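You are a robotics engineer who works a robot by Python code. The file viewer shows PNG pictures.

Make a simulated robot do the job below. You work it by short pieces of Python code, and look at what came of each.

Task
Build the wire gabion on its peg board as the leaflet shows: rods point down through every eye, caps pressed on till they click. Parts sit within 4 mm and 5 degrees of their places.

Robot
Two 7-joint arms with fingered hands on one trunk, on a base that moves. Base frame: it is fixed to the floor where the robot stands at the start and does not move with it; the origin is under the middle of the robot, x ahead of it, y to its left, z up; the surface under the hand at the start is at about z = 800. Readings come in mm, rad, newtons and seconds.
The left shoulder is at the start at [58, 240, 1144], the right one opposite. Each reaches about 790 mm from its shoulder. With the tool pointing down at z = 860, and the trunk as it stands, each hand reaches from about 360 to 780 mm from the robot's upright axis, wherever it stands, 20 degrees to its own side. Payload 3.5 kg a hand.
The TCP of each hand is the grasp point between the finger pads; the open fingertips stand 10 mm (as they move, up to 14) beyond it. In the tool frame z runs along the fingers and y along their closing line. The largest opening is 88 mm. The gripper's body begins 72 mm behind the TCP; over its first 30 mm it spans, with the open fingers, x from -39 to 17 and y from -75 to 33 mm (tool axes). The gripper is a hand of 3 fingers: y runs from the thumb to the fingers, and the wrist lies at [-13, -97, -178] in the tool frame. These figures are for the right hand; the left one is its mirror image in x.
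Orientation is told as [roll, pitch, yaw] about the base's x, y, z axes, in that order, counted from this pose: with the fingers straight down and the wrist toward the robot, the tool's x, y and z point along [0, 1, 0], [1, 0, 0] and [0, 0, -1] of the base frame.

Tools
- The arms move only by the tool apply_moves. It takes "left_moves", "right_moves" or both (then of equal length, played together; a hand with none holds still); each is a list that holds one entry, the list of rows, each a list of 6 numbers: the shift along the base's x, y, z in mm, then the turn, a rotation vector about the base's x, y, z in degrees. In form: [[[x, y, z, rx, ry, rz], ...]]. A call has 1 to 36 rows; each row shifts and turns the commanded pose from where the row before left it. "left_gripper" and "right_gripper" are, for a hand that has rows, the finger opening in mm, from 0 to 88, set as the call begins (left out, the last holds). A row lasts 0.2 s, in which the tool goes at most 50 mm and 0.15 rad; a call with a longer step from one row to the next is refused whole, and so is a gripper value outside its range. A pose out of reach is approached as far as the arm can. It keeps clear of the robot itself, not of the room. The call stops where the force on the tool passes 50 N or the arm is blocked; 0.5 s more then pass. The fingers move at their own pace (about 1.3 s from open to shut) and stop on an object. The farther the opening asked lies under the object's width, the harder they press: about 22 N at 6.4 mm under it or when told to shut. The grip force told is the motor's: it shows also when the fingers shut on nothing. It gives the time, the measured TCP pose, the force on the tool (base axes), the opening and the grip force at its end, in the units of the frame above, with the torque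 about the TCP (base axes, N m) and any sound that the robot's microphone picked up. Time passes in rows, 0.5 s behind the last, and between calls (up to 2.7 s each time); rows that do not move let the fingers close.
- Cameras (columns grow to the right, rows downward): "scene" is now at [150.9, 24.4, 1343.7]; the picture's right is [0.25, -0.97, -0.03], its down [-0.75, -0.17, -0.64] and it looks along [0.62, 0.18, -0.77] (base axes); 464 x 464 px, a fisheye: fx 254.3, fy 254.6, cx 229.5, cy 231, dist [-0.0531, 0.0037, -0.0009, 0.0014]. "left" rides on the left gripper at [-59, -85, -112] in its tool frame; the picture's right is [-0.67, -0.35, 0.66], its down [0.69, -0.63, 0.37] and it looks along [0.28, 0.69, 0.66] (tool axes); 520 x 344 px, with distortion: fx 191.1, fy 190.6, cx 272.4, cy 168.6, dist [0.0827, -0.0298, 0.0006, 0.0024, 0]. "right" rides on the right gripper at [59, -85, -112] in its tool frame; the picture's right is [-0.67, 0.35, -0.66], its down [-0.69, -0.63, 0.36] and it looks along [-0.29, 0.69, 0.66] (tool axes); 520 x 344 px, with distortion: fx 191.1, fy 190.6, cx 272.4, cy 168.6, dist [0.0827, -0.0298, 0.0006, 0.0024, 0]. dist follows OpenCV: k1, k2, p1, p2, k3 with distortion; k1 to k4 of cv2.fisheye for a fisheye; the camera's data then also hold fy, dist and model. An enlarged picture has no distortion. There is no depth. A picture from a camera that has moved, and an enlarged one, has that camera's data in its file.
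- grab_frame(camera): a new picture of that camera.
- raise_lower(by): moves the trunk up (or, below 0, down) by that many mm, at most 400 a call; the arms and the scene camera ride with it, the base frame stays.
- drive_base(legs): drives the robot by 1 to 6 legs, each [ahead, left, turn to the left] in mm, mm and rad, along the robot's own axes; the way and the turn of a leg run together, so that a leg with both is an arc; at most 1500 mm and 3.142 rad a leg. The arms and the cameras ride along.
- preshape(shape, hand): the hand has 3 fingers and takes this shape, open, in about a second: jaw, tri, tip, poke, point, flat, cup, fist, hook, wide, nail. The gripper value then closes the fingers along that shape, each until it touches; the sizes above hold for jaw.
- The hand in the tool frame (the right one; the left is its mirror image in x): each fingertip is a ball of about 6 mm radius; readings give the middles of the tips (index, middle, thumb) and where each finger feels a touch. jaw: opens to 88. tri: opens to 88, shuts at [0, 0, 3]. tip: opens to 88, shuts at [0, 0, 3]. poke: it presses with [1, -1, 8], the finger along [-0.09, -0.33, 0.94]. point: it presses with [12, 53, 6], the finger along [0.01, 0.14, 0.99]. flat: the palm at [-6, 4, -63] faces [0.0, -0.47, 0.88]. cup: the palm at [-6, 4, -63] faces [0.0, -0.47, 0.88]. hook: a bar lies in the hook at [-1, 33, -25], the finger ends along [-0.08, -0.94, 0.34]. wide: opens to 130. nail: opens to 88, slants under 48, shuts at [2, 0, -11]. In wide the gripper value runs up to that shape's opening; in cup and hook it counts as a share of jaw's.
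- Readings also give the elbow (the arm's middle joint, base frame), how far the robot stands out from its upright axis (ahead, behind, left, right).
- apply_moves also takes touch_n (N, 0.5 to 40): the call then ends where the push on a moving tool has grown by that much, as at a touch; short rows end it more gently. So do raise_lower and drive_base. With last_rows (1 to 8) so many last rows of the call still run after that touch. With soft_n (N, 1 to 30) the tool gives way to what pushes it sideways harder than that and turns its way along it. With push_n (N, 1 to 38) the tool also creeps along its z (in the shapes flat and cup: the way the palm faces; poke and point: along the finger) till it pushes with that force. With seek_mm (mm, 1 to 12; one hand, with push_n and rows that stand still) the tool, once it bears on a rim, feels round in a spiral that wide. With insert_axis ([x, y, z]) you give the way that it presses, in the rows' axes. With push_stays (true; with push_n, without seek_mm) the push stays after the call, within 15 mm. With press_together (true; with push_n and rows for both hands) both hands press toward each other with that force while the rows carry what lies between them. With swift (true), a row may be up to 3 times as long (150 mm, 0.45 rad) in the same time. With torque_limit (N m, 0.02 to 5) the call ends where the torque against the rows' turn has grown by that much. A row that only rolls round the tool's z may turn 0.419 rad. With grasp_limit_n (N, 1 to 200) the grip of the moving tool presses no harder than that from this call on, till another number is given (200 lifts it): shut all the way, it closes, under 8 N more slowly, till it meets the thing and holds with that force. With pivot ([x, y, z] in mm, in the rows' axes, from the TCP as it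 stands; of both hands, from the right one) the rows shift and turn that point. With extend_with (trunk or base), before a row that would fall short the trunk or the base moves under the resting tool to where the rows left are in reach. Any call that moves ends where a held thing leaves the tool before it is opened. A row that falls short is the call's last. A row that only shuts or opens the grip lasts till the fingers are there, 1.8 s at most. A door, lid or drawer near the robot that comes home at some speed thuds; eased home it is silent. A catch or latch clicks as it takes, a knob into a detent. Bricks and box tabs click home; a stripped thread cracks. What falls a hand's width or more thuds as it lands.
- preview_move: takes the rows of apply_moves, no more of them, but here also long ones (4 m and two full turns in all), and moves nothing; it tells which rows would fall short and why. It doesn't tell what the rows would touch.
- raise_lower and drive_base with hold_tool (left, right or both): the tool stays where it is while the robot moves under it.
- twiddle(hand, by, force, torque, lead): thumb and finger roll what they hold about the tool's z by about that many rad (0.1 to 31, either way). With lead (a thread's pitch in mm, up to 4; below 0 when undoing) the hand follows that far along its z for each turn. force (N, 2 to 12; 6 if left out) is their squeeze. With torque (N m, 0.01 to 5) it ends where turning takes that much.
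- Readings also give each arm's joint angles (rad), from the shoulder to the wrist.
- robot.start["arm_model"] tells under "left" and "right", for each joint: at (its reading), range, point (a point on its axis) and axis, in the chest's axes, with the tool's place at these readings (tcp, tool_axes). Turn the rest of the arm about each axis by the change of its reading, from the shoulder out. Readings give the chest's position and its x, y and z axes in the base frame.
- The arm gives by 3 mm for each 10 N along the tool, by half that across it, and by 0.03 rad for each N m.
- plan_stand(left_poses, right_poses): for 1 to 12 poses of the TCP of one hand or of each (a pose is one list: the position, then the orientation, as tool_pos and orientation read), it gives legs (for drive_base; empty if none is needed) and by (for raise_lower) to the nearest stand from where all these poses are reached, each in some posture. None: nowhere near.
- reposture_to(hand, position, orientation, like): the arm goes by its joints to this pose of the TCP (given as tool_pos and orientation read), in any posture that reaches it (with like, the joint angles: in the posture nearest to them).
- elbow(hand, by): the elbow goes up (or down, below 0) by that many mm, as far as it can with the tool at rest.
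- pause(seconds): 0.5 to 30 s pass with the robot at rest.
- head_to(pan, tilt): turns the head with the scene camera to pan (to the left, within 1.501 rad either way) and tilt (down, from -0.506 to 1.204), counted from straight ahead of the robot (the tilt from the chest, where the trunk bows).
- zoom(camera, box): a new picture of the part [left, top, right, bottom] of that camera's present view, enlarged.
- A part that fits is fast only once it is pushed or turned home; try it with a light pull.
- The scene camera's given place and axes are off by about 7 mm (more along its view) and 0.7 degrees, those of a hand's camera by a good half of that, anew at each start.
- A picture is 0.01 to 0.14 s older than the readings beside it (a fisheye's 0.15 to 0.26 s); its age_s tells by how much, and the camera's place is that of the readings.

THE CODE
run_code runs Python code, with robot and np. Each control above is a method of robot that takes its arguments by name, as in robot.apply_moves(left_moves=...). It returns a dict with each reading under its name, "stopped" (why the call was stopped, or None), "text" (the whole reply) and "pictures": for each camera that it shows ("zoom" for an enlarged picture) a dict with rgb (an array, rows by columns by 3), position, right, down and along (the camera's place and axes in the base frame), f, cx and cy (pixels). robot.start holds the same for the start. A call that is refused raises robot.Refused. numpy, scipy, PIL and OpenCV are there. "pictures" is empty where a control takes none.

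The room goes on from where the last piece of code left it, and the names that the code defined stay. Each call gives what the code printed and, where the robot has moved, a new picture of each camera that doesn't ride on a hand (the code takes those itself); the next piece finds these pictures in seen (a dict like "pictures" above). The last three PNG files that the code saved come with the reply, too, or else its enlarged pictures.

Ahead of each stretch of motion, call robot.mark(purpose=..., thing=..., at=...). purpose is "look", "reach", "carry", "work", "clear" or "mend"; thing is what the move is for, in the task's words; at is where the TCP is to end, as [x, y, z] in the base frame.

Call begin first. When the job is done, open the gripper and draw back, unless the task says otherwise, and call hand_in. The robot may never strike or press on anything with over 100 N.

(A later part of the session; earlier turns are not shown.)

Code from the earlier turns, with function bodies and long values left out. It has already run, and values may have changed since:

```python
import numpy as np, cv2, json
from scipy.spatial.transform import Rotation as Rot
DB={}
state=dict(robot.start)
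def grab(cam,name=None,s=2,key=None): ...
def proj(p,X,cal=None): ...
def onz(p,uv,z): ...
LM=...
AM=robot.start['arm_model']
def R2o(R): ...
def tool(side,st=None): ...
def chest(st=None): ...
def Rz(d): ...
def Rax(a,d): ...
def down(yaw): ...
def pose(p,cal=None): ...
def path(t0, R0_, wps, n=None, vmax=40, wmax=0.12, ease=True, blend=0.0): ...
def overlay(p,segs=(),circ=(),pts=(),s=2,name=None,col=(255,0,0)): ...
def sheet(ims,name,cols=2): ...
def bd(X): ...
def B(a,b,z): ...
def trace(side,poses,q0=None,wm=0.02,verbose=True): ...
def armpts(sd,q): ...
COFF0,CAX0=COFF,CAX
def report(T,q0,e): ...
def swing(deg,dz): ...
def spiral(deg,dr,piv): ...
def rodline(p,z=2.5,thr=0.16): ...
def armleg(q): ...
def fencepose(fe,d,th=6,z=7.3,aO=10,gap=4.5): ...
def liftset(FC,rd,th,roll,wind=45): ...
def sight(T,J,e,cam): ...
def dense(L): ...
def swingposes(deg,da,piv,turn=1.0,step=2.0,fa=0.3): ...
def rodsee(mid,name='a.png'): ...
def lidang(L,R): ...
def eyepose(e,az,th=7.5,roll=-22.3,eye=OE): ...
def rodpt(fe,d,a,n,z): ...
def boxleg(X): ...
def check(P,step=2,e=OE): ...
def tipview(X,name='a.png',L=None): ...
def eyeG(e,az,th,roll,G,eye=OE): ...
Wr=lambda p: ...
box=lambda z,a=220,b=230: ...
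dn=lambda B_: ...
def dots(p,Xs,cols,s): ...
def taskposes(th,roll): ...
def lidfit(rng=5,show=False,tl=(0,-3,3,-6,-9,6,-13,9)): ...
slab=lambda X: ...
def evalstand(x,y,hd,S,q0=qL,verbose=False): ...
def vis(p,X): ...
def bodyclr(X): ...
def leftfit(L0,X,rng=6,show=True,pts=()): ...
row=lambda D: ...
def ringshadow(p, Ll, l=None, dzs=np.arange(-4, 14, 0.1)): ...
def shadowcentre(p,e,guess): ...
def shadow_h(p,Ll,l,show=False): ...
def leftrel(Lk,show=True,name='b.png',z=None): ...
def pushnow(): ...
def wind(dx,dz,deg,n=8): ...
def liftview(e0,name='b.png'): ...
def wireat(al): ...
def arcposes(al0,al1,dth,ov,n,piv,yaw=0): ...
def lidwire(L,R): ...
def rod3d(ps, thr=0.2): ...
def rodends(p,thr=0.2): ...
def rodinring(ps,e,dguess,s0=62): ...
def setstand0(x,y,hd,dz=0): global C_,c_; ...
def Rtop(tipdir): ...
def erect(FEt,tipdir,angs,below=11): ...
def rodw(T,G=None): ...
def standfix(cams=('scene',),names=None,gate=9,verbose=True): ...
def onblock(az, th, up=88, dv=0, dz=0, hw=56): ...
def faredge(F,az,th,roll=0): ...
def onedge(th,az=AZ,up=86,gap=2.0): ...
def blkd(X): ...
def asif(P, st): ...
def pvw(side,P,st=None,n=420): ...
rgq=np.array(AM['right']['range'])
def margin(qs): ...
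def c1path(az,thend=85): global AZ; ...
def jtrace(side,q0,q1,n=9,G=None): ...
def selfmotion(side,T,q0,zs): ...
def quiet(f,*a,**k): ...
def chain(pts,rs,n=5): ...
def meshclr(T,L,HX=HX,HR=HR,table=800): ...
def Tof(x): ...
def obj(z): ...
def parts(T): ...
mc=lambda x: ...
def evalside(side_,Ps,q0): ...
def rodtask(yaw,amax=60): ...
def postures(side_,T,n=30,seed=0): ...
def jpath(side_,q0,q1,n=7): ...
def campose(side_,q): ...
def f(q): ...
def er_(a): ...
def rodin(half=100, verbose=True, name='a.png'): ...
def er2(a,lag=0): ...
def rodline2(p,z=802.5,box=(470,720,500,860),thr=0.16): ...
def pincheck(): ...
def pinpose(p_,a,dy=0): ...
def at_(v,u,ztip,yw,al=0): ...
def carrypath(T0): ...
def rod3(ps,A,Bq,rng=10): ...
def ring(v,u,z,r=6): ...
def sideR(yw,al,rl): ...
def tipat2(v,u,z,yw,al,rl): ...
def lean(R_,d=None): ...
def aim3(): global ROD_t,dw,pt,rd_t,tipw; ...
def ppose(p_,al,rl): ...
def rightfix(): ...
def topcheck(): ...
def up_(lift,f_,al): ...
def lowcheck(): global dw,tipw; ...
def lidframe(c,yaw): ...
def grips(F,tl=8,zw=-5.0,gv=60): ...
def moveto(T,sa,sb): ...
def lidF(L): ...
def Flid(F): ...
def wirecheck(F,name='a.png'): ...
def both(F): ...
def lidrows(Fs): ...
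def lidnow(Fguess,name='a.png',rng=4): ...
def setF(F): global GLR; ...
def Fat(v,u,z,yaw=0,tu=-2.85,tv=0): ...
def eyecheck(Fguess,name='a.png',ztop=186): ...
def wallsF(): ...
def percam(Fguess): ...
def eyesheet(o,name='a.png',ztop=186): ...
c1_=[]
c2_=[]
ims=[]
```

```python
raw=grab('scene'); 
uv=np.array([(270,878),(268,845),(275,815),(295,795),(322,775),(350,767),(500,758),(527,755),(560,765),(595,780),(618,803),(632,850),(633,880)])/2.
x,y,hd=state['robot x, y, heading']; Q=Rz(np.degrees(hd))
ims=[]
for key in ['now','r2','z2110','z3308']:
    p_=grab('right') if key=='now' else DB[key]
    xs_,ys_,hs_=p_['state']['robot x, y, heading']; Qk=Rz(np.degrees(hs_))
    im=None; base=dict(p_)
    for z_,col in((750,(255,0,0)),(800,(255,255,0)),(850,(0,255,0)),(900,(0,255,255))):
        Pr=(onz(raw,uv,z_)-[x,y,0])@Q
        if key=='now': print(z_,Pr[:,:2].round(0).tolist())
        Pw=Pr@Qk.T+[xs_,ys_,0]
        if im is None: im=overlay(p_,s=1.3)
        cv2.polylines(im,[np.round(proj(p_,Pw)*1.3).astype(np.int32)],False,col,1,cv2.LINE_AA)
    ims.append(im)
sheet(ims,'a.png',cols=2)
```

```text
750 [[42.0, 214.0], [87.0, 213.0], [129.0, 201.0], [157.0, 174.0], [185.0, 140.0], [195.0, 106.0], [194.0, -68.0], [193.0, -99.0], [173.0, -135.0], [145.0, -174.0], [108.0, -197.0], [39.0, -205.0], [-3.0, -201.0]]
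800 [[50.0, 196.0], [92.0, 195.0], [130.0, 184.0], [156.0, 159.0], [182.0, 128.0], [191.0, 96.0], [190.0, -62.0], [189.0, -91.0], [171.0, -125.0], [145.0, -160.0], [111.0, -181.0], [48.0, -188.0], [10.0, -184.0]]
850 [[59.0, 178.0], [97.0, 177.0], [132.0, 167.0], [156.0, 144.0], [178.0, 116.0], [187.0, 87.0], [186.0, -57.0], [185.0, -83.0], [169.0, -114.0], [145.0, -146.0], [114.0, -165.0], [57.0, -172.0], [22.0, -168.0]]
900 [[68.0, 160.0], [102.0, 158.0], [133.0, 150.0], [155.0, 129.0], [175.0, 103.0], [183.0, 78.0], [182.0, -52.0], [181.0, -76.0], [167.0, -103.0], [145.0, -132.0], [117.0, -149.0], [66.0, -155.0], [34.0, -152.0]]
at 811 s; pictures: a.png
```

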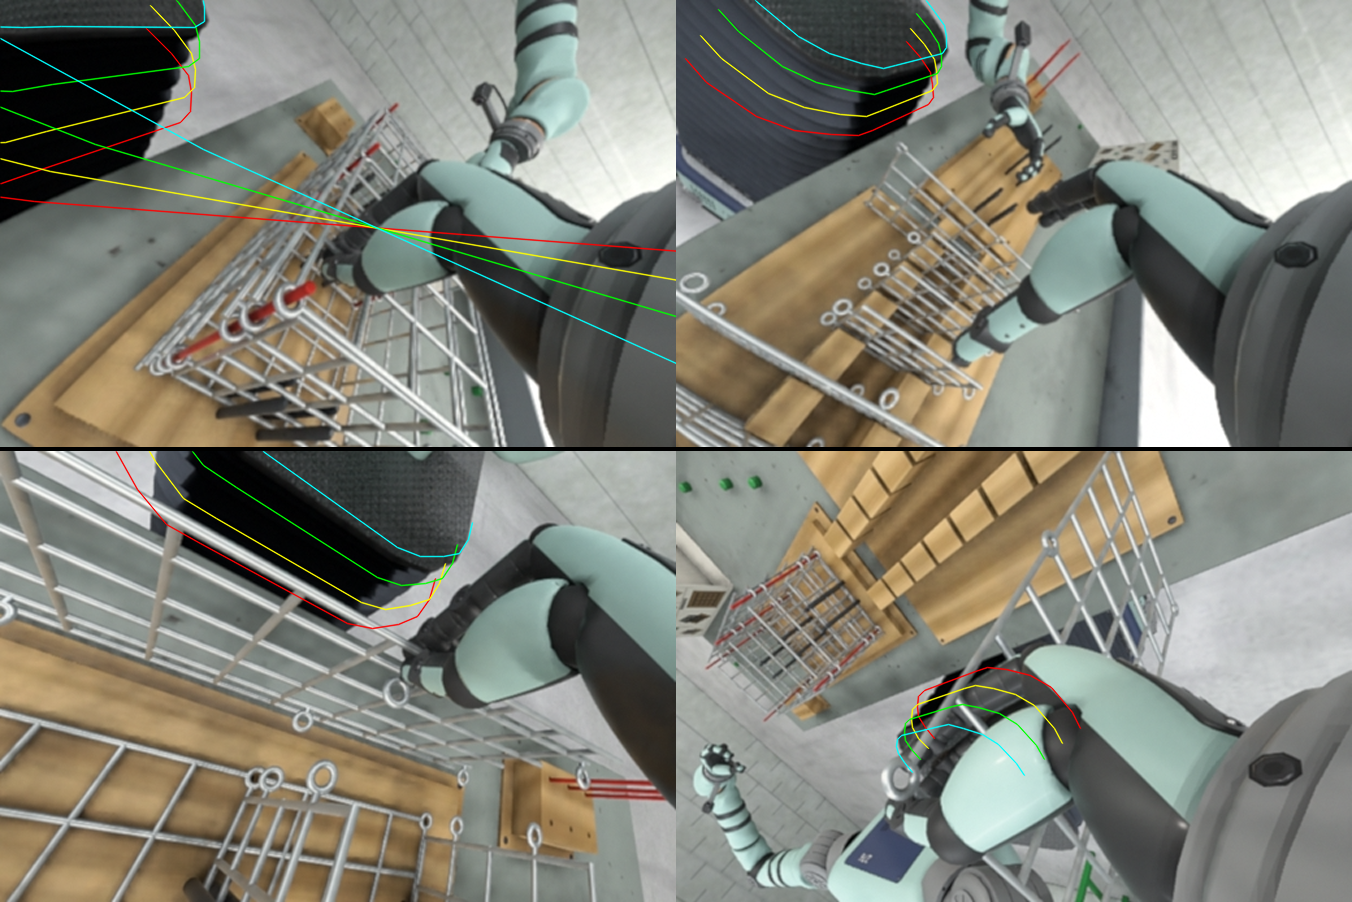

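```python
c_,C_=chest()
import time
RODP={'FL':(-80,160),'FM':(-80,0),'FR':(-80,-160),'BL':(80,160),'BM':(80,0),'BR':(80,-160)}
def boxd(P,lo,hi):
    d=np.maximum(np.maximum(np.array(lo)-P,P-np.array(hi)),0); return np.linalg.norm(d,axis=-1)
def bodypts(sd,q):
    J,t,R=armpts(sd,q); sx=1 if sd=='right' else -1
    L=lambda a,b,n,r:[(a+(b-a)*s,r) for s in np.linspace(0,1,n)]
    pts=L(J[1],J[3],6,58)+L(J[3],J[5],8,48)+L(J[5],J[6],2,48)+L(J[6],t+R@[-8*sx,-25,-85],4,42)+[(t+R@[59*sx,-88,-116],24),(t+R@[35*sx,-85,-135],18)]
    return np.array([p for p,r in pts]),np.array([r for p,r in pts])
def clear(sd,q,det=False):
    P,r=bodypts(sd,q); Pb=bd(P)
    d={'gab':(boxd(Pb,[-93,-172,-20],[93,172,192])-r).min(),'leaf':(boxd(P,[715,488,800],[800,795,1052])-r).min(),'lip':(boxd(Pb,[480,-900,-20],[520,700,90])-r).min(),'tab':(boxd(Pb,[-234,-900,-60],[520,620,-19.5])-r).min(),'rack':(boxd(P,[480,-330,800],[764,10,858])-r).min()}
    return d if det else min(d.values())
t0=time.time()
for sd in('left','right'):
    J,_,_=armpts(sd,state[sd+'_joint angles']); print(sd,J.round(0).tolist(),[round(float(np.linalg.norm(J[a]-J[b]))) for a,b in((1,3),(3,5),(5,6))],{k:round(float(v)) for k,v in clear(sd,state[sd+'_joint angles'],True).items()})
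print({k:bd(LM[k]).round(0).tolist() for k in['c1','c2','c3','c4','c5','c6']}, bd(np.r_[state['robot x, y, heading'][:2],0]))
q=trace('right',[tool('right')],verbose=False); print(time.time()-t0)
```

```text
left [[106.0, 413.0, 1152.0], [122.0, 474.0, 1175.0], [189.0, 528.0, 1204.0], [364.0, 635.0, 1259.0], [451.0, 609.0, 1230.0], [597.0, 514.0, 1144.0], [600.0, 475.0, 1105.0]] [302, 287, 55] {'gab': 8, 'leaf': 79, 'lip': 400, 'tab': 219, 'rack': 425}
right [[139.0, 68.0, 1151.0], [162.0, 5.0, 1157.0], [216.0, -64.0, 1134.0], [364.0, -207.0, 1083.0], [431.0, -141.0, 1100.0], [519.0, 27.0, 1145.0], [516.0, 66.0, 1107.0]] [302, 287, 55] {'gab': 11, 'leaf': 388, 'lip': 514, 'tab': 222, 'rack': 188}
{'c1': [341.0, 41.0, -12.0], 'c2': [358.0, -82.0, -12.0], 'c3': [267.0, -70.0, -12.0], 'c4': [222.0, -137.0, -12.0], 'c5': [438.0, 53.0, -12.0], 'c6': [96.0, 572.0, -12.0]} [-474.4    7.3 -819.5]
0.03332686424255371
at 811 s; pictures: none, as the robot has not moved
```

```python
def bfk(side,Qs):
    m=AM[side]; n=len(Qs); R=np.tile(np.eye(3),(n,1,1)); t=np.zeros((n,3)); pts=[];axs=[]
    for i in range(7):
        a=np.array(m['axis'][i],float); a/=np.linalg.norm(a); p_=np.array(m['point'][i],float); th=Qs[:,i]-m['at'][i]
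        K=np.array([[0,-a[2],a[1]],[a[2],0,-a[0]],[-a[1],a[0],0]]); Ri=np.eye(3)+np.sin(th)[:,None,None]*K+(1-np.cos(th))[:,None,None]*(K@K)
        pts.append(R@p_+t); axs.append(R@a); t=t+np.einsum('nij,nj->ni',R,p_-Ri@p_); R=R@Ri
    A=np.array(m['tool_axes']).T; U,_,Vt=np.linalg.svd(A); A=U@Vt
    return R@np.array(m['tcp'],float)+t,R@A,np.stack(pts,1),np.stack(axs,1)
def bik(side,tc,Rc,Q0,it=45,wm=0.15):
    Qs=Q0.copy(); mid=rgq.mean(1); hw=(rgq[:,1]-rgq[:,0])/2
    for k in range(it):
        t,R,P,A=bfk(side,Qs); e=np.c_[(tc-t)/200,Rot.from_matrix(Rc@R.transpose(0,2,1)).as_rotvec()]
        J=np.concatenate([np.cross(A,t[:,None]-P)/200,A],2).transpose(0,2,1)
        lam=0.05 if k<it-12 else 0.002
        Ji=J.transpose(0,2,1)@np.linalg.inv(J@J.transpose(0,2,1)+lam**2*np.eye(6))
        dq=np.einsum('nij,nj->ni',Ji,e)
        if k<it-6:
            g=-wm*((Qs-mid)/hw)**5; dq+=g-np.einsum('nij,nj->ni',Ji,np.einsum('nij,nj->ni',J,g))
        dq*=np.minimum(1,0.35/np.maximum(np.abs(dq).max(1),1e-9))[:,None]; Qs=np.clip(Qs+dq,rgq[:,0],rgq[:,1])
    t,R,P,A=bfk(side,Qs); er=np.linalg.norm(tc-t,axis=1)+200*Rot.from_matrix(Rc@R.transpose(0,2,1)).magnitude()
    return Qs,er,P,t,R
def bclear(side,P,t,R,cw,Cw):
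    sx=1 if side=='right' else -1; tp=lambda v: t+R@np.array(v,float)
    L=lambda a,b,n,r:[(a+(b-a)*s,r) for s in np.linspace(0,1,n)]
    pts=L(P[:,1],P[:,3],5,58)+L(P[:,3],P[:,5],7,48)+L(P[:,6],tp([-8*sx,-25,-85]),3,42)+[(tp([59*sx,-88,-116]),24)]
    X=np.stack([p for p,r in pts],1)@Cw.T+cw; r=np.array([r for p,r in pts]); Xb=bd(X)
    return np.min([(boxd(Xb,[-93,-172,-20],[93,172,192])-r).min(1),(boxd(X,[715,488,800],[800,795,1052])-r).min(1),(boxd(Xb,[480,-900,-20],[520,700,90])-r).min(1),(boxd(Xb,[-234,-900,-60],[520,620,-19.5])-r).min(1)+20],0)
def Rhand(yaw,tilt): return Rz(yaw)@Rax([0,1,0],-tilt)@down(0)
print(np.degrees(R2o(Rhand(30,10))).round(1),Rhand(0,10)[:,2])
TGT={k:LM[k]*[1,1,0]+[0,0,811.] for k in['c1','c2','c3','c4','c5']}; TGT.update({k:B(*RODP[k],186) for k in RODP})
def standeval(side,v,u,hdg,tilt,yaws=np.arange(-180,180,15),names=None):
    X=B(v,u,0); Q=Rz(hdg+5.12); cw=np.array([X[0],X[1],0])+Q@COFF0; Cw=Q@CAX0; names=names or list(TGT)
    T_=[];R_=[];Q0=[]
    seeds=[[1.0,0.7,-0.5,1.2,1.5,-1.2,0.],[1.0,0.7,-0.5,1.2,-1.5,1.2,0.],[1.5,1.0,-1.3,1.5,0,1.2,1.0],[1.5,1.0,-1.3,1.5,0,-1.2,-1.0]]
    for k in names:
        for yw in yaws:
            for s0_ in seeds: T_.append(Cw.T@(TGT[k]-cw)); R_.append(Cw.T@Rhand(yw,tilt)); Q0.append(s0_)
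    Qs,er,P,t,R=bik(side,np.array(T_),np.array(R_),np.array(Q0,float)); cl=bclear(side,P,t,R,cw,Cw)
    mg=np.minimum(Qs-rgq[:,0],rgq[:,1]-Qs).min(1)
    sc=np.min([mg/0.4,np.abs(Qs[:,5])/0.6,cl/40,np.ones(len(cl))*1.5],0); sc[er>1]=-1
    sh=(len(names),len(yaws),len(seeds)); return names,sc.reshape(sh),Qs.reshape(sh+(7,)),cl.reshape(sh)
t0=time.time()
for side,sg in(('right',1),('left',-1)):
    for hdg in(45,60,75):
        for u in(-200,-100,0,100):
            uu=u*sg
            for tilt in(0,15):
                names,sc,Qs,cl=standeval(side,-455,uu,sg*hdg,tilt,yaws=np.arange(-180,180,30))
                print(side,hdg,uu,tilt,' '.join('%s %.1f'%(k,s) for k,s in zip(names,sc.max((1,2)))))
print(time.time()-t0)
```

```text
[  0. -10.  30.] [ 0.2  0.  -1. ]
right 45 -200 0 c1 -1.0 c2 0.6 c3 1.4 c4 1.5 c5 -1.0 FL 1.0 FM 0.9 FR 0.8 BL 0.9 BM 0.9 BR 1.0
right 45 -200 15 c1 -0.9 c2 1.4 c3 1.5 c4 1.5 c5 -1.0 FL 0.9 FM 0.8 FR 0.7 BL 0.7 BM 0.9 BR 0.9
right 45 -100 0 c1 0.6 c2 1.1 c3 1.3 c4 1.5 c5 -1.0 FL 1.0 FM 0.9 FR 0.3 BL 1.0 BM 0.9 BR 1.0
right 45 -100 15 c1 0.3 c2 1.2 c3 1.5 c4 1.5 c5 -1.0 FL 0.9 FM 0.7 FR 0.7 BL 0.8 BM 0.9 BR 0.9
right 45 0 0 c1 0.9 c2 1.2 c3 1.0 c4 1.4 c5 -1.0 FL 1.0 FM 0.5 FR 0.3 BL 1.0 BM 0.9 BR 1.0
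right 45 0 15 c1 0.4 c2 0.6 c3 1.0 c4 1.5 c5 -1.0 FL 0.9 FM 0.7 FR 0.7 BL 0.8 BM 0.9 BR 0.9
right 45 100 0 c1 0.9 c2 1.2 c3 1.1 c4 1.0 c5 -1.0 FL 0.9 FM 0.2 FR 0.4 BL 1.0 BM 0.9 BR 1.0
right 45 100 15 c1 0.5 c2 0.6 c3 0.7 c4 0.9 c5 0.3 FL 0.9 FM 0.6 FR 0.7 BL 0.8 BM 0.9 BR 0.9
right 60 -200 0 c1 0.9 c2 1.5 c3 1.5 c4 1.5 c5 -1.0 FL 1.0 FM 0.9 FR 0.3 BL 0.9 BM 0.9 BR 0.9
right 60 -200 15 c1 0.4 c2 1.3 c3 1.5 c4 1.5 c5 -1.0 FL 0.9 FM 0.8 FR 0.7 BL 0.8 BM 0.9 BR 0.9
right 60 -100 0 c1 1.3 c2 1.5 c3 1.4 c4 1.5 c5 -1.0 FL 1.0 FM 0.6 FR 0.1 BL 1.0 BM 0.9 BR 0.9
right 60 -100 15 c1 0.5 c2 1.0 c3 1.5 c4 1.5 c5 0.0 FL 0.9 FM 0.7 FR 0.5 BL 0.8 BM 0.9 BR 0.9
right 60 0 0 c1 1.2 c2 1.5 c3 1.5 c4 1.5 c5 0.4 FL 1.0 FM 0.2 FR 0.2 BL 1.0 BM 0.9 BR 0.8
right 60 0 15 c1 0.8 c2 1.1 c3 1.1 c4 1.3 c5 0.9 FL 0.9 FM 0.6 FR 0.5 BL 0.8 BM 0.9 BR 0.9
right 60 100 0 c1 1.0 c2 1.5 c3 1.4 c4 1.4 c5 0.6 FL 0.4 FM 0.1 FR 0.4 BL 1.0 BM 0.9 BR 0.8
right 60 100 15 c1 1.0 c2 1.1 c3 1.2 c4 1.0 c5 0.8 FL 0.7 FM 0.5 FR 0.8 BL 0.8 BM 0.9 BR 0.8
right 75 -200 0 c1 1.3 c2 1.5 c3 1.5 c4 1.5 c5 -1.0 FL 1.0 FM 0.9 FR 0.1 BL 1.0 BM 0.9 BR 0.9
right 75 -200 15 c1 0.5 c2 1.3 c3 1.5 c4 1.5 c5 -0.0 FL 0.9 FM 0.7 FR 0.5 BL 0.8 BM 0.9 BR 0.8
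right 75 -100 0 c1 1.3 c2 1.5 c3 1.5 c4 1.5 c5 0.3 FL 1.0 FM 0.2 FR -1.0 BL 1.0 BM 0.9 BR 0.8
right 75 -100 15 c1 0.9 c2 1.4 c3 1.4 c4 1.4 c5 1.0 FL 0.9 FM 0.6 FR 0.3 BL 0.8 BM 0.9 BR 0.8
right 75 0 0 c1 1.3 c2 1.5 c3 1.5 c4 1.5 c5 0.6 FL 0.6 FM -1.0 FR 0.4 BL 1.0 BM 0.7 BR 0.6
right 75 0 15 c1 1.4 c2 1.5 c3 1.4 c4 1.5 c5 0.9 FL 0.8 FM 0.4 FR 0.8 BL 0.8 BM 0.7 BR 0.8
right 75 100 0 c1 1.5 c2 1.5 c3 1.5 c4 1.5 c5 0.6 FL 0.1 FM 0.1 FR 1.0 BL 0.9 BM 0.4 BR 0.9
right 75 100 15 c1 1.2 c2 1.5 c3 1.4 c4 1.3 c5 0.9 FL 0.4 FM 0.4 FR 0.8 BL 0.9 BM 0.4 BR 0.9
left 45 200 0 c1 0.5 c2 -1.0 c3 0.1 c4 -0.4 c5 -1.0 FL 0.8 FM 1.0 FR 1.0 BL 1.0 BM 1.0 BR 0.9
left 45 200 15 c1 -0.6 c2 -1.0 c3 -0.0 c4 -0.5 c5 -1.0 FL 0.7 FM 0.9 FR 0.9 BL 0.9 BM 0.9 BR 0.8
left 45 100 0 c1 0.8 c2 -1.0 c3 0.6 c4 0.4 c5 -1.0 FL 0.4 FM 0.9 FR 1.0 BL 1.0 BM 1.0 BR 1.0
left 45 100 15 c1 0.2 c2 0.1 c3 0.2 c4 -0.2 c5 -1.0 FL 0.7 FM 0.8 FR 0.9 BL 0.9 BM 0.9 BR 0.9
left 45 0 0 c1 1.1 c2 0.8 c3 0.7 c4 0.7 c5 -1.0 FL 0.4 FM 0.5 FR 1.0 BL 1.0 BM 1.0 BR 1.0
left 45 0 15 c1 0.4 c2 0.2 c3 0.1 c4 0.1 c5 0.3 FL 0.7 FM 0.7 FR 0.9 BL 0.9 BM 0.9 BR 0.9
left 45 -100 0 c1 1.1 c2 0.9 c3 0.9 c4 0.8 c5 -1.0 FL 0.6 FM 0.3 FR 0.9 BL 1.0 BM 1.0 BR 1.0
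left 45 -100 15 c1 0.7 c2 0.0 c3 0.2 c4 0.3 c5 0.3 FL 0.7 FM 0.7 FR 0.9 BL 0.9 BM 0.9 BR 0.9
left 60 200 0 c1 1.0 c2 -1.0 c3 0.6 c4 0.4 c5 -1.0 FL 0.3 FM 0.9 FR 1.0 BL 1.0 BM 1.0 BR 1.0
left 60 200 15 c1 0.3 c2 0.2 c3 0.2 c4 0.1 c5 -0.9 FL 0.7 FM 0.8 FR 0.9 BL 0.9 BM 0.9 BR 0.9
left 60 100 0 c1 1.3 c2 1.1 c3 1.1 c4 1.1 c5 0.0 FL 0.1 FM 0.6 FR 1.0 BL 1.0 BM 1.0 BR 1.0
left 60 100 15 c1 0.6 c2 0.5 c3 0.4 c4 0.6 c5 0.4 FL 0.5 FM 0.7 FR 0.9 BL 0.9 BM 0.9 BR 0.9
left 60 0 0 c1 1.5 c2 1.4 c3 1.4 c4 1.2 c5 0.6 FL 0.3 FM 0.1 FR 1.0 BL 0.9 BM 1.0 BR 1.0
left 60 0 15 c1 1.0 c2 0.8 c3 0.9 c4 0.8 c5 1.0 FL 0.4 FM 0.7 FR 0.9 BL 0.9 BM 0.9 BR 0.9
left 60 -100 0 c1 1.5 c2 1.4 c3 1.5 c4 1.4 c5 0.2 FL 0.5 FM 0.1 FR 0.4 BL 0.9 BM 0.9 BR 1.0
left 60 -100 15 c1 1.0 c2 0.9 c3 0.9 c4 0.9 c5 0.9 FL 0.7 FM 0.5 FR 0.8 BL 0.8 BM 0.9 BR 0.9
left 75 200 0 c1 1.3 c2 1.0 c3 1.1 c4 1.1 c5 0.1 FL 0.1 FM 0.9 FR 1.0 BL 0.9 BM 1.0 BR 1.0
left 75 200 15 c1 0.7 c2 0.8 c3 0.4 c4 0.8 c5 0.2 FL 0.5 FM 0.7 FR 0.9 BL 0.9 BM 0.9 BR 0.9
left 75 100 0 c1 1.5 c2 1.3 c3 1.4 c4 1.4 c5 0.6 FL 0.0 FM 0.3 FR 1.0 BL 0.7 BM 1.0 BR 1.0
left 75 100 15 c1 1.1 c2 1.2 c3 1.2 c4 1.1 c5 1.1 FL 0.3 FM 0.7 FR 0.9 BL 0.8 BM 0.9 BR 0.9
left 75 0 0 c1 1.5 c2 1.5 c3 1.5 c4 1.5 c5 0.6 FL 0.4 FM 0.0 FR 0.7 BL 0.6 BM 0.7 BR 1.0
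left 75 0 15 c1 1.2 c2 1.3 c3 1.4 c4 1.2 c5 1.0 FL 0.8 FM 0.4 FR 0.9 BL 0.8 BM 0.8 BR 0.9
left 75 -100 0 c1 1.5 c2 1.5 c3 1.5 c4 1.5 c5 -1.0 FL 0.9 FM 0.1 FR 0.2 BL 0.8 BM 0.4 BR 0.9
left 75 -100 15 c1 1.3 c2 1.3 c3 1.1 c4 1.2 c5 0.7 FL 0.8 FM 0.3 FR 0.5 BL 0.8 BM 0.5 BR 0.9
20.727970123291016
at 811 s; pictures: none, as the robot has not moved
```

```python
TGT['c6']=LM['c6']*[1,1,0]+[0,0,811.]
yaws=np.arange(-180,180,15)
for side,names in(('left',['c6','FL','FM']),('right',['c4','c3','FM','FR'])):
  for v_,hdg in((-474,0.4),(-455,0.4),(-455,15 if side=='right' else -15)):
    for tilt in(0,10):
        _,sc,Qs,cl=standeval(side,v_,7,hdg,tilt,yaws=yaws,names=names)
        for i,k in enumerate(names):
            out=[]
            for fam in(1,-1):
                s_=np.where(np.sign(Qs[i,:,:,5])==fam,sc[i],-1).max(1); out.append('q6%+d: '%fam+' '.join('%d:%.1f'%(yw,a) for yw,a in zip(yaws,s_) if a>0.45))
            print(side,v_,hdg,tilt,k,' | '.join(out))
```

```text
left -474 0.4 0 c6 q6+1: -15:1.1 0:1.5 15:0.6 30:0.8 45:1.2 60:1.5 75:1.5 90:1.0 105:0.5 | q6-1: -15:1.1 0:1.5 15:1.5 30:1.5 45:1.5 60:1.5 75:1.5 90:1.0 105:0.5
left -474 0.4 0 FL q6+1: -180:0.9 -165:0.9 -150:0.9 -135:0.9 -120:0.9 -105:0.9 -90:0.9 -75:0.8 -60:0.6 60:0.6 75:0.8 90:0.9 105:0.9 120:0.9 135:0.9 150:0.9 165:0.9 | q6-1: -120:0.5 -105:0.9 -90:0.9 -75:0.9 -60:0.6 60:0.5 75:0.8 90:0.8 105:0.5
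left -474 0.4 0 FM q6+1: -180:0.9 -165:0.9 -150:0.9 -135:0.9 -120:0.9 -105:0.9 -90:0.9 -75:0.8 45:0.9 60:0.9 75:0.9 90:0.9 105:0.9 120:0.9 135:0.9 150:0.9 165:0.9 | q6-1: -135:0.7 -120:0.9 -105:0.9 -90:0.9 -75:0.9 -60:0.9 -45:0.7 -30:0.7 -15:0.7 0:0.7 15:0.7 60:0.8 75:0.7
left -474 0.4 10 c6 q6+1: -15:1.4 0:1.1 15:0.7 30:0.7 60:0.6 75:1.0 90:1.0 | q6-1: -15:1.4 0:1.5 15:1.2 30:1.4 45:1.5 60:1.5 75:1.5 90:1.0
left -474 0.4 10 FL q6+1: -180:0.8 -165:0.8 -150:0.8 -135:0.8 -120:0.8 -105:0.9 -90:0.9 -75:0.8 -60:0.5 60:0.6 75:0.8 90:0.8 105:0.8 120:0.8 135:0.8 150:0.8 165:0.8 | q6-1: -105:0.7 -90:0.9 -75:0.8 -60:0.5 60:0.6 75:0.8 90:0.6
left -474 0.4 10 FM q6+1: -180:0.8 -165:0.8 -150:0.8 -135:0.8 -120:0.8 -105:0.8 -90:0.8 -75:0.8 60:0.8 75:0.8 90:0.8 105:0.8 120:0.8 135:0.8 150:0.8 165:0.8 | q6-1: -135:0.5 -120:0.8 -105:0.8 -90:0.8 -75:0.8 -60:0.7 -45:0.5 0:0.5 45:0.6 60:0.8
left -455 0.4 0 c6 q6+1: -15:1.5 0:1.4 15:0.6 30:0.7 45:1.2 60:1.3 75:1.4 90:1.0 | q6-1: -15:1.5 0:1.5 15:1.5 30:1.5 45:1.5 60:1.5 75:1.5 90:1.0 105:0.5
left -455 0.4 0 FL q6+1: -180:0.9 -165:0.9 -150:0.9 -135:0.9 -120:0.9 -105:0.9 -90:0.9 -75:0.7 75:0.7 90:0.9 105:0.9 120:0.9 135:0.9 150:0.9 165:0.9 | q6-1: -120:0.5 -105:0.9 -90:0.9 -75:0.7 75:0.7 90:0.8 105:0.5
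left -455 0.4 0 FM q6+1: -180:0.9 -165:0.9 -150:0.9 -135:0.9 -120:0.9 -105:0.9 -90:0.9 -75:0.7 45:0.9 60:0.9 75:0.9 90:0.9 105:0.9 120:0.9 135:0.9 150:0.9 165:0.9 | q6-1: -135:0.7 -120:0.9 -105:0.9 -90:0.9 -75:0.9 -60:0.7 -45:0.6 -30:0.5 -15:0.5 0:0.6 15:0.5 45:0.5 60:0.9 75:0.6
left -455 0.4 10 c6 q6+1: -15:1.5 0:1.1 15:0.7 30:0.6 75:0.8 90:1.0 | q6-1: -15:1.5 0:1.5 15:1.2 30:1.4 45:1.5 60:1.5 75:1.5 90:1.0
left -455 0.4 10 FL q6+1: -180:0.8 -165:0.8 -150:0.8 -135:0.8 -120:0.8 -105:0.9 -90:0.9 -75:0.6 75:0.8 90:0.8 105:0.8 120:0.8 135:0.8 150:0.8 165:0.8 | q6-1: -105:0.7 -90:0.9 -75:0.7 75:0.7 90:0.6
left -455 0.4 10 FM q6+1: -180:0.8 -165:0.8 -150:0.8 -135:0.8 -120:0.8 -105:0.8 -90:0.8 -75:0.8 60:0.8 75:0.8 90:0.8 105:0.8 120:0.8 135:0.8 150:0.8 165:0.8 | q6-1: -135:0.5 -120:0.8 -105:0.8 -90:0.8 -75:0.8 -60:0.5 45:0.7 60:0.8
left -455 -15 0 c6 q6+1: -30:1.5 -15:1.5 0:1.2 15:0.7 30:0.5 45:0.9 60:1.2 75:1.4 90:1.0 105:0.5 | q6-1: -30:1.5 -15:1.5 0:1.5 15:1.2 30:1.3 45:1.5 60:1.5 75:1.5 90:1.0 105:0.5
left -455 -15 0 FL q6+1: -180:0.9 -165:0.9 -150:0.9 -135:0.9 -120:0.8 -105:0.6 105:0.5 120:0.7 135:0.9 150:0.9 165:0.9 | q6-1: -120:0.5 -105:0.6 105:0.5
left -455 -15 0 FM q6+1: -180:0.9 -165:0.9 -150:0.9 -135:0.9 -120:0.9 -105:0.8 -90:0.6 45:0.7 60:0.9 75:0.9 90:0.9 105:0.9 120:0.9 135:0.9 150:0.9 165:0.9 | q6-1: -135:0.8 -120:0.9 -105:0.8 -90:0.6 45:0.7 60:0.9 75:0.5
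left -455 -15 10 c6 q6+1: -30:1.4 -15:1.4 0:0.7 75:0.6 90:1.0 | q6-1: -30:1.4 -15:1.5 0:1.3 15:0.8 30:1.2 45:1.5 60:1.5 75:1.5 90:1.0
left -455 -15 10 FL q6+1: -180:0.8 -165:0.8 -150:0.8 -135:0.8 -120:0.8 -105:0.8 -90:0.5 105:0.7 120:0.8 135:0.8 150:0.8 165:0.8 | q6-1: -105:0.6 -90:0.5
left -455 -15 10 FM q6+1: -180:0.8 -165:0.8 -150:0.8 -135:0.8 -120:0.8 -105:0.8 -90:0.5 45:0.8 60:0.8 75:0.8 90:0.8 105:0.8 120:0.8 135:0.8 150:0.8 165:0.8 | q6-1: -135:0.6 -120:0.8 -105:0.8 -90:0.5 45:0.7 60:0.7
right -474 0.4 0 c4 q6+1:  | q6-1: 
right -474 0.4 0 c3 q6+1:  | q6-1: 
right -474 0.4 0 FM q6+1: -180:0.9 -165:0.9 -150:0.9 -135:0.9 -120:0.9 -105:0.9 -90:0.9 -75:0.9 -60:0.9 -45:0.9 -30:0.9 75:0.5 90:0.9 105:0.9 120:0.9 135:0.9 150:0.9 165:0.9 | q6-1: -60:0.8 -45:0.6 0:0.7 15:0.6 30:0.6 45:0.6 60:0.7 75:0.9 90:0.9 105:0.9 120:0.9 135:0.9 150:0.5
right -474 0.4 0 FR q6+1: -180:0.9 -165:0.9 -150:0.9 -135:0.9 -120:0.9 -105:0.9 -90:0.9 -75:0.9 -60:0.7 75:0.7 90:0.9 105:0.9 120:0.9 135:0.9 150:0.9 165:0.9 | q6-1: -90:0.6 -75:0.9 -60:0.7 75:0.7 90:0.9 105:0.9 120:0.7
right -474 0.4 10 c4 q6+1:  | q6-1: 
right -474 0.4 10 c3 q6+1:  | q6-1: 
right -474 0.4 10 FM q6+1: -180:0.8 -165:0.8 -150:0.8 -135:0.8 -120:0.8 -105:0.8 -90:0.8 -75:0.8 -60:0.8 -45:0.8 75:0.6 90:0.8 105:0.8 120:0.8 135:0.8 150:0.8 165:0.8 | q6-1: -60:0.6 -45:0.8 -30:0.5 60:0.5 75:0.7 90:0.8 105:0.8 120:0.8 135:0.8
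right -474 0.4 10 FR q6+1: -180:0.8 -165:0.8 -150:0.8 -135:0.8 -120:0.8 -105:0.8 -90:0.8 -75:0.8 -60:0.7 75:0.6 90:0.9 105:0.9 120:0.9 135:0.8 150:0.8 165:0.8 | q6-1: -75:0.8 -60:0.7 75:0.6 90:0.9 105:0.9 120:0.5
right -455 0.4 0 c4 q6+1:  | q6-1: 
right -455 0.4 0 c3 q6+1:  | q6-1: 
right -455 0.4 0 FM q6+1: -180:0.9 -165:0.9 -150:0.9 -135:0.9 -120:0.9 -105:0.9 -90:0.9 -75:0.9 -60:0.9 -45:0.9 -30:0.9 90:0.9 105:0.9 120:0.9 135:0.9 150:0.9 165:0.9 | q6-1: -60:0.7 -45:0.7 0:0.6 15:0.5 60:0.6 75:0.7 90:0.9 105:0.9 120:0.9 135:0.9 150:0.6
right -455 0.4 0 FR q6+1: -180:0.9 -165:0.9 -150:0.9 -135:0.9 -120:0.9 -105:0.9 -90:0.9 -75:0.8 -60:0.5 75:0.5 90:0.7 105:0.9 120:0.9 135:0.9 150:0.9 165:0.9 | q6-1: -90:0.6 -75:0.7 -60:0.5 75:0.5 90:0.7 105:0.9 120:0.7
right -455 0.4 10 c4 q6+1:  | q6-1: 
right -455 0.4 10 c3 q6+1:  | q6-1: 
right -455 0.4 10 FM q6+1: -180:0.8 -165:0.8 -150:0.8 -135:0.8 -120:0.8 -105:0.8 -90:0.8 -75:0.8 -60:0.8 -45:0.8 75:0.6 90:0.8 105:0.8 120:0.8 135:0.8 150:0.8 165:0.8 | q6-1: -60:0.5 -45:0.8 -30:0.6 75:0.5 90:0.8 105:0.8 120:0.8 135:0.8
right -455 0.4 10 FR q6+1: -180:0.8 -165:0.8 -150:0.8 -135:0.8 -120:0.8 -105:0.8 -90:0.8 -75:0.8 -60:0.6 90:0.7 105:0.9 120:0.9 135:0.8 150:0.8 165:0.8 | q6-1: -75:0.7 -60:0.5 90:0.7 105:0.9 120:0.5
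right -455 15 0 c4 q6+1: 75:0.7 90:1.0 | q6-1: 75:0.7 90:0.7
right -455 15 0 c3 q6+1:  | q6-1: 
right -455 15 0 FM q6+1: -180:0.9 -165:0.9 -150:0.9 -135:0.9 -120:0.9 -105:0.9 -90:0.9 -75:0.9 -60:0.9 -45:0.8 -30:0.5 105:0.6 120:0.8 135:0.9 150:0.9 165:0.9 | q6-1: -60:0.7 -45:0.8 -30:0.5 105:0.6 120:0.8 135:0.9 150:0.7
right -455 15 0 FR q6+1: -180:0.9 -165:0.9 -150:0.9 -135:0.9 -120:0.8 -105:0.6 105:0.5 120:0.7 135:0.8 150:0.9 165:0.9 | q6-1: 105:0.5 120:0.6
right -455 15 10 c4 q6+1: 75:0.9 90:1.2 | q6-1: 75:0.9 90:0.8
right -455 15 10 c3 q6+1:  | q6-1: 
right -455 15 10 FM q6+1: -180:0.8 -165:0.8 -150:0.8 -135:0.8 -120:0.8 -105:0.8 -90:0.8 -75:0.8 -60:0.8 -45:0.8 -30:0.6 105:0.5 120:0.8 135:0.8 150:0.8 165:0.8 | q6-1: -45:0.8 -30:0.6 105:0.6 120:0.8 135:0.8
right -455 15 10 FR q6+1: -180:0.8 -165:0.8 -150:0.8 -135:0.8 -120:0.8 -105:0.8 -90:0.6 105:0.7 120:0.9 135:0.8 150:0.8 165:0.8 | q6-1: 105:0.6
at 811 s; pictures: none, as the robot has not moved
```

```python
c_,C_=chest()
tl_,Rl_=tool('left')
def capT(side,X,yaw,z,tilt=0):
    R=Rhand(yaw,tilt); sx=1 if side=='right' else -1
    return np.array([X[0],X[1],z])-R@[-1.7*sx,0,0],R
for yw in(-20,-10,0):
    W=[(tl_+[0,0,60],Rl_),(np.array([590,600,1020.]),Rhand(-55,0)),capT('left',LM['c6'],yw,880),capT('left',LM['c6'],yw,811)]
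    P=path(tl_,Rl_,W,blend=0.8); qs,tx=evalside('left',P,state['left_joint angles']); print(yw,len(P),tx,'clear',[round(clear('left',q_)) for q_ in qs]); print(qs[-1].round(2))
    print(pvw('left',P))
    for yp in(-80,-95):
        W2=[capT('left',LM['c6'],yw,870),(np.array([530,640,1040.]),Rhand((yw+yp)/2,0)),capT('left',B(-80,160,0),yp,1040),capT('left',B(-80,160,0),yp,1003)]
        P2=path(*P[-1],W2,blend=0.8); qs2,tx=evalside('left',P2,qs[-1]); print('  ->FL',yp,len(P2),tx,'clear',[round(clear('left',q_)) for q_ in qs2],qs2[-1].round(2))
```

```text
-20 17 err 0.7 min|q6| 0.91 margins [0.99, 1.12, 0.58, 0.21, 2.02, 1.74, 1.16] maxstep 0.23 clear [25, 54, 64, 74, 93, 98, 100, 98, 96, 96, 97, 99, 101, 109, 110, 73, 54]
[ 1.1  1.  -1.6  0.2 -0.6  1.1  1.4]
every row is in reach
  ->FL -80 17 err 0.1 min|q6| 0.88 margins [1.19, 0.89, 0.86, 0.32, 1.62, 1.75, 0.75] maxstep 0.30 clear [73, 107, 116, 117, 123, 130, 138, 148, 160, 172, 160, 133, 109, 89, 74, 54, 36] [ 1.7  1.4 -1.6  2.1 -1.2  0.9  2.2]
  ->FL -95 17 err 0.1 min|q6| 0.95 margins [1.22, 0.93, 0.87, 0.32, 1.72, 1.67, 1.14] maxstep 0.29 clear [73, 107, 116, 117, 122, 128, 136, 145, 157, 168, 161, 134, 109, 89, 74, 54, 35] [ 1.7  1.4 -1.6  2.  -1.1  1.1  1.9]
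-10 17 err 0.1 min|q6| 0.76 margins [0.99, 1.1, 0.58, 0.57, 2.02, 1.82, 1.06] maxstep 0.14 clear [25, 54, 64, 74, 93, 98, 100, 98, 96, 97, 99, 101, 103, 110, 110, 73, 54]
[ 1.1  1.2 -1.7  0.6 -0.5  0.8  1.8]
every row is in reach
  ->FL -80 17 err 0.1 min|q6| 0.75 margins [1.17, 0.88, 0.8, 0.36, 1.63, 1.84, 0.76] maxstep 0.17 clear [73, 107, 117, 119, 126, 132, 140, 150, 162, 174, 160, 133, 109, 89, 74, 54, 36] [ 1.8  1.4 -1.6  2.1 -1.2  0.9  2.2]
  ->FL -95 17 err 0.1 min|q6| 0.75 margins [1.2, 0.91, 0.82, 0.46, 1.73, 1.72, 1.03] maxstep 0.17 clear [73, 109, 117, 119, 126, 132, 140, 150, 162, 172, 156, 130, 107, 88, 74, 54, 35] [ 1.7  1.4 -1.6  2.  -1.1  1.1  1.9]
0 18 err 0.1 min|q6| 0.57 margins [0.99, 1.09, 0.58, 0.75, 2.0, 1.82, 0.74] maxstep 0.12 clear [24, 54, 64, 74, 93, 98, 100, 99, 97, 98, 100, 101, 103, 105, 112, 109, 73, 54]
[ 1.2  1.2 -1.7  0.8 -0.6  0.6  2.1]
every row is in reach
  ->FL -80 17 err 0.1 min|q6| 0.55 margins [1.13, 0.86, 0.7, 0.36, 1.65, 1.9, 0.67] maxstep 0.15 clear [73, 108, 118, 121, 128, 135, 142, 153, 165, 176, 159, 132, 109, 89, 74, 54, 36] [ 1.8  1.4 -1.6  2.1 -1.2  0.8  2.2]
  ->FL -95 18 err 0.1 min|q6| 0.55 margins [1.18, 0.89, 0.73, 0.46, 1.74, 1.73, 0.71] maxstep 0.14 clear [73, 108, 118, 121, 127, 134, 141, 151, 163, 172, 164, 141, 120, 101, 85, 73, 54, 35] [ 1.7  1.4 -1.6  2.  -1.1  1.1  1.9]
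at 811 s; pictures: scene
```

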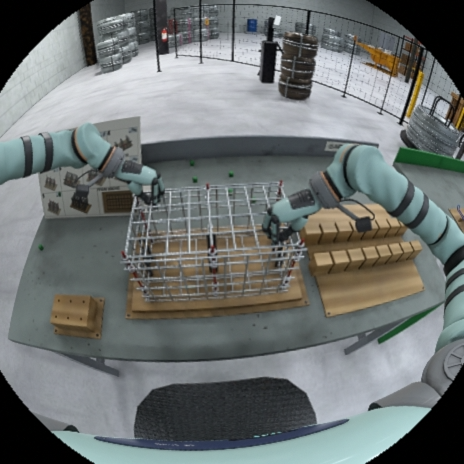

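```python
yaws=np.arange(-90,200,15)
for v_,u_,hdg,names in((-455,-200,45,['c4','c3','c2','FM','FR','BR']),(-455,-230,40,['c4','c3','FM','FR']),(-455,-20,65,['c2','c1','c5','BL','BM','BR']),(-450,0,60,['c2','c1','c5','BL','BM','BR']),(-450,-30,70,['c2','c1','c5','BL','BM','BR'])):
    for tilt in(0,10):
        _,sc,Qs,cl=standeval('right',v_,u_,hdg,tilt,yaws=yaws,names=names)
        for i,k in enumerate(names):
            out=[]
            for fam in(-1,1):
                s_=np.where(np.sign(Qs[i,:,:,5])==fam,sc[i],-1).max(1); out.append('q6%+d: '%fam+' '.join('%d:%.1f'%(yw,a) for yw,a in zip(yaws,s_) if a>0.45))
            print(v_,u_,hdg,tilt,k,' | '.join(out))
```

```text
-455 -200 45 0 c4 q6-1: 75:0.7 90:1.4 105:1.5 120:1.5 135:1.5 150:0.9 | q6+1: 75:0.7 90:1.4 105:1.5 120:1.5 135:1.5 150:1.0
-455 -200 45 0 c3 q6-1: 45:0.5 60:0.9 75:1.2 90:1.1 105:0.6 | q6+1: 45:0.5 60:0.7 75:1.3 90:1.4 105:1.2
-455 -200 45 0 c2 q6-1: 15:0.8 30:0.6 45:0.7 | q6+1: 0:0.6 15:0.9 30:0.6 45:0.8
-455 -200 45 0 FM q6-1: -30:0.8 -15:0.8 105:0.6 120:0.8 135:0.9 150:0.9 165:0.9 180:0.5 | q6+1: -90:0.9 -75:0.9 -60:0.9 -45:0.9 -30:0.9 -15:1.0 0:0.8 105:0.5 120:0.8 135:0.9 150:0.9 165:0.9 180:0.9 195:0.9
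-455 -200 45 0 FR q6-1:  | q6+1: -90:0.5 165:0.5 180:0.6 195:0.7
-455 -200 45 0 BR q6-1: -75:0.5 -60:0.9 -45:0.7 60:0.6 75:0.8 90:1.0 105:0.9 120:0.9 135:0.6 | q6+1: -90:0.9 -75:0.9 -60:0.9 -45:0.9 -30:0.7 75:0.6 90:1.0 105:0.9 120:0.9 135:0.9 150:0.9 165:1.0 180:0.9 195:0.9
-455 -200 45 10 c4 q6-1: 75:0.9 90:1.5 105:1.5 120:1.5 135:0.8 | q6+1: 75:0.9 90:1.5 105:1.5 120:1.5 135:0.8
-455 -200 45 10 c3 q6-1: 45:0.5 60:1.0 75:1.4 90:1.4 105:0.9 | q6+1: 45:0.5 60:0.8 75:1.3 90:1.5 105:1.2
-455 -200 45 10 c2 q6-1: 15:0.5 30:0.8 45:1.2 60:1.2 | q6+1: 30:0.6 45:0.6 60:1.2
-455 -200 45 10 FM q6-1: -30:0.6 -15:0.9 0:0.7 120:0.7 135:0.8 150:0.8 165:0.7 | q6+1: -90:0.8 -75:0.8 -60:0.8 -45:0.8 -30:0.9 -15:0.9 0:0.8 120:0.7 135:0.8 150:0.8 165:0.8 180:0.8 195:0.8
-455 -200 45 10 FR q6-1: 150:0.5 | q6+1: -90:0.8 -75:0.6 150:0.6 165:0.7 180:0.8 195:0.8
-455 -200 45 10 BR q6-1: -60:0.7 -45:0.8 -30:0.6 75:0.6 90:0.9 105:0.9 120:0.9 | q6+1: -90:0.8 -75:0.8 -60:0.8 -45:0.8 -30:0.6 75:0.6 90:0.9 105:0.9 120:0.9 135:0.9 150:0.9 165:0.9 180:0.9 195:0.9
-455 -230 40 0 c4 q6-1: 75:0.7 90:1.4 105:1.5 120:1.5 135:0.5 | q6+1: 75:0.7 90:1.4 105:1.5 120:1.5
-455 -230 40 0 c3 q6-1: 60:0.8 75:1.0 90:0.9 | q6+1: 60:0.7 75:1.2 90:1.2
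-455 -230 40 0 FM q6-1: -30:0.8 -15:0.6 30:0.8 45:0.7 60:0.6 75:0.7 90:0.8 105:0.9 120:0.9 135:0.9 150:0.9 165:0.9 180:0.5 | q6+1: -90:0.9 -75:0.9 -60:0.9 -45:0.9 -30:0.9 -15:1.0 0:1.0 105:0.5 120:0.9 135:0.9 150:0.9 165:0.9 180:0.9 195:0.9
-455 -230 40 0 FR q6-1: -45:0.5 150:0.7 165:0.6 | q6+1: -90:0.9 -75:0.9 -60:0.7 -45:0.5 150:0.6 165:0.8 180:0.9 195:0.9
-455 -230 40 10 c4 q6-1: 75:0.9 90:1.5 105:1.5 120:1.3 | q6+1: 75:0.9 90:1.5 105:1.5 120:1.4
-455 -230 40 10 c3 q6-1: 45:0.5 60:1.0 75:1.3 90:1.3 | q6+1: 60:0.8 75:1.3 90:1.5
-455 -230 40 10 FM q6-1: -30:0.6 -15:0.8 90:0.6 105:0.8 120:0.8 135:0.8 150:0.8 165:0.8 | q6+1: -90:0.8 -75:0.8 -60:0.8 -45:0.8 -30:0.9 -15:0.9 0:0.9 105:0.6 120:0.8 135:0.8 150:0.8 165:0.8 180:0.8 195:0.8
-455 -230 40 10 FR q6-1: -45:0.5 135:0.5 150:0.7 | q6+1: -90:0.8 -75:0.8 -60:0.8 -45:0.6 135:0.5 150:0.8 165:0.8 180:0.8 195:0.8
-455 -20 65 0 c2 q6-1: 45:0.8 60:1.3 | q6+1: -75:1.4 -60:1.5 -45:1.5 -30:1.5 -15:1.2 0:0.8 45:0.8 60:1.3 75:1.0
-455 -20 65 0 c1 q6-1: 15:0.9 60:0.8 | q6+1: -75:0.6 -60:0.6 -45:0.9 -30:0.9 -15:1.0 0:1.3 15:1.0 30:0.5 60:0.7 75:1.3 90:1.1
-455 -20 65 0 c5 q6-1: 0:0.5 | q6+1: 0:0.6
-455 -20 65 0 BL q6-1: -60:0.6 -45:0.9 -30:0.5 0:0.6 45:0.5 60:0.6 75:0.7 90:0.9 105:0.9 120:0.9 135:0.9 150:0.5 | q6+1: -90:1.0 -75:0.9 -60:0.9 -45:0.9 -30:0.9 -15:0.7 105:0.9 120:0.9 135:0.9 150:0.9 165:1.0 180:0.9 195:0.9
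-455 -20 65 0 BM q6-1: -75:0.7 90:0.6 105:0.9 120:0.8 | q6+1: -90:0.9 -75:0.7 90:0.6 105:0.9 120:0.9 135:0.9 150:0.9 165:1.0 180:0.9 195:0.9
-455 -20 65 0 BR q6-1: 60:0.6 75:0.9 90:0.8 | q6+1: 60:0.6 75:0.8 90:0.7 105:0.6 120:0.6
-455 -20 65 10 c2 q6-1: 30:0.6 45:0.9 60:1.3 | q6+1: -75:1.0 -60:1.3 -45:1.4 -30:1.0 -15:0.6 30:0.5 45:0.9 60:1.3 75:0.6
-455 -20 65 10 c1 q6-1: 30:0.5 60:0.7 | q6+1: -30:0.5 -15:0.6 60:0.7 75:1.3 90:0.6
-455 -20 65 10 c5 q6-1:  | q6+1: -15:0.9 0:1.0 15:0.6
-455 -20 65 10 BL q6-1: -45:0.8 -30:0.8 75:0.5 90:0.8 105:0.7 | q6+1: -90:0.9 -75:0.9 -60:0.8 -45:0.8 -30:0.8 -15:0.5 105:0.8 120:0.8 135:0.8 150:0.9 165:0.9 180:0.9 195:0.8
-455 -20 65 10 BM q6-1: 90:0.6 105:0.8 120:0.6 | q6+1: 90:0.6 105:0.8 120:0.8 135:0.8 150:0.9 165:0.9 180:0.9 195:0.9
-455 -20 65 10 BR q6-1: 60:0.6 75:0.9 90:0.6 | q6+1: 60:0.6 75:0.9 90:0.8 105:0.7 120:0.6 135:0.5 195:0.5
-450 0 60 0 c2 q6-1: 45:0.8 60:1.2 | q6+1: -75:1.4 -60:1.5 -45:1.5 -30:1.5 -15:1.3 0:0.9 45:0.8 60:1.3 75:1.0
-450 0 60 0 c1 q6-1: 15:0.9 30:0.6 60:0.7 | q6+1: -75:0.6 -60:0.6 -45:0.9 -30:0.9 -15:1.0 0:1.2 15:1.0 30:0.5 60:0.7 75:1.2 90:1.0
-450 0 60 0 c5 q6-1: 15:0.5 | q6+1: 0:0.6
-450 0 60 0 BL q6-1: -60:0.6 -45:0.9 -30:0.5 60:0.6 75:0.7 90:0.9 105:0.9 120:0.9 135:0.9 150:0.5 | q6+1: -90:1.0 -75:0.9 -60:0.9 -45:0.9 -30:0.9 -15:0.7 105:0.9 120:0.9 135:0.9 150:0.9 165:1.0 180:0.9 195:0.9
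-450 0 60 0 BM q6-1: 90:0.7 105:0.9 120:0.8 | q6+1: -90:0.8 -75:0.6 90:0.7 105:0.9 120:0.9 135:0.9 150:0.9 165:1.0 180:0.9 195:0.9
-450 0 60 0 BR q6-1: 60:0.6 75:0.9 90:0.8 | q6+1: 60:0.6 75:0.8 90:0.8 105:0.7 120:0.6 135:0.5
-450 0 60 10 c2 q6-1: 45:0.8 60:1.2 | q6+1: -75:1.0 -60:1.3 -45:1.3 -30:0.9 -15:0.5 45:0.8 60:1.2 75:0.5
-450 0 60 10 c1 q6-1: 30:0.5 60:0.7 | q6+1: -30:0.5 -15:0.6 60:0.6 75:1.2 90:0.6
-450 0 60 10 c5 q6-1:  | q6+1: -15:1.0 0:0.9 15:0.6
-450 0 60 10 BL q6-1: -45:0.8 -30:0.8 75:0.5 90:0.8 105:0.8 135:0.7 | q6+1: -90:0.9 -75:0.9 -60:0.9 -45:0.8 -30:0.8 -15:0.6 105:0.8 120:0.8 135:0.8 150:0.9 165:0.9 180:0.9 195:0.8
-450 0 60 10 BM q6-1: 90:0.6 105:0.8 120:0.6 | q6+1: 90:0.6 105:0.8 120:0.8 135:0.8 150:0.9 165:0.9 180:0.9 195:0.9
-450 0 60 10 BR q6-1: -90:0.5 60:0.6 75:0.9 90:0.6 | q6+1: 60:0.6 75:0.9 90:0.9 105:0.8 120:0.7 135:0.6 165:0.5 180:0.6 195:0.6
-450 -30 70 0 c2 q6-1: 45:0.9 60:1.4 | q6+1: -90:0.9 -75:1.4 -60:1.5 -45:1.5 -30:1.4 -15:1.0 0:0.6 45:0.9 60:1.4 75:1.4
-450 -30 70 0 c1 q6-1: 60:0.8 | q6+1: -75:0.6 -60:0.6 -45:0.9 -30:0.9 -15:1.0 0:1.2 15:0.8 60:0.8 75:1.2 90:1.5
-450 -30 70 0 c5 q6-1: 0:0.6 15:0.6 | q6+1: -15:0.7 0:0.6 15:0.6 30:0.5
-450 -30 70 0 BL q6-1: -60:0.6 -45:0.9 -30:0.6 0:0.5 75:0.6 90:0.8 105:0.8 120:0.8 135:0.9 150:0.5 | q6+1: -90:1.0 -75:0.9 -60:0.9 -45:0.9 -30:0.8 -15:0.5 105:0.9 120:0.9 135:0.9 150:0.9 165:1.0 180:0.9 195:0.9
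-450 -30 70 0 BM q6-1: -90:0.5 -75:0.5 90:0.6 105:0.8 120:0.7 | q6+1: -90:0.7 -75:0.5 90:0.6 105:0.8 120:0.9 135:0.9 150:0.9 165:1.0 180:0.9 195:0.8
-450 -30 70 0 BR q6-1: 60:0.6 75:0.8 90:0.6 | q6+1: 60:0.6 75:0.7 90:0.6 105:0.5
-450 -30 70 10 c2 q6-1: 30:0.8 45:1.1 60:1.5 | q6+1: -75:1.3 -60:1.5 -45:1.5 -30:1.1 -15:0.6 15:0.5 30:0.8 45:1.1 60:1.5 75:0.9
-450 -30 70 10 c1 q6-1: 45:0.5 60:0.8 | q6+1: -30:0.5 -15:0.6 45:0.5 60:0.8 75:1.4 90:1.1
-450 -30 70 10 c5 q6-1: 45:0.6 | q6+1: -30:0.6 -15:1.0 0:1.0 15:0.5 45:0.6
-450 -30 70 10 BL q6-1: -45:0.8 -30:0.8 | q6+1: -90:0.9 -75:0.8 -60:0.8 -45:0.8 -30:0.8 105:0.8 120:0.8 135:0.8 150:0.9 165:0.9 180:0.9 195:0.8
-450 -30 70 10 BM q6-1: -75:0.5 90:0.6 105:0.8 120:0.5 | q6+1: -90:0.8 -75:0.7 90:0.6 105:0.8 120:0.8 135:0.8 150:0.9 165:0.9 180:0.9 195:0.9
-450 -30 70 10 BR q6-1: 60:0.6 75:0.9 90:0.5 | q6+1: 60:0.6 75:0.8 90:0.7 105:0.6 120:0.5
at 811 s; pictures: none, as the robot has not moved
```

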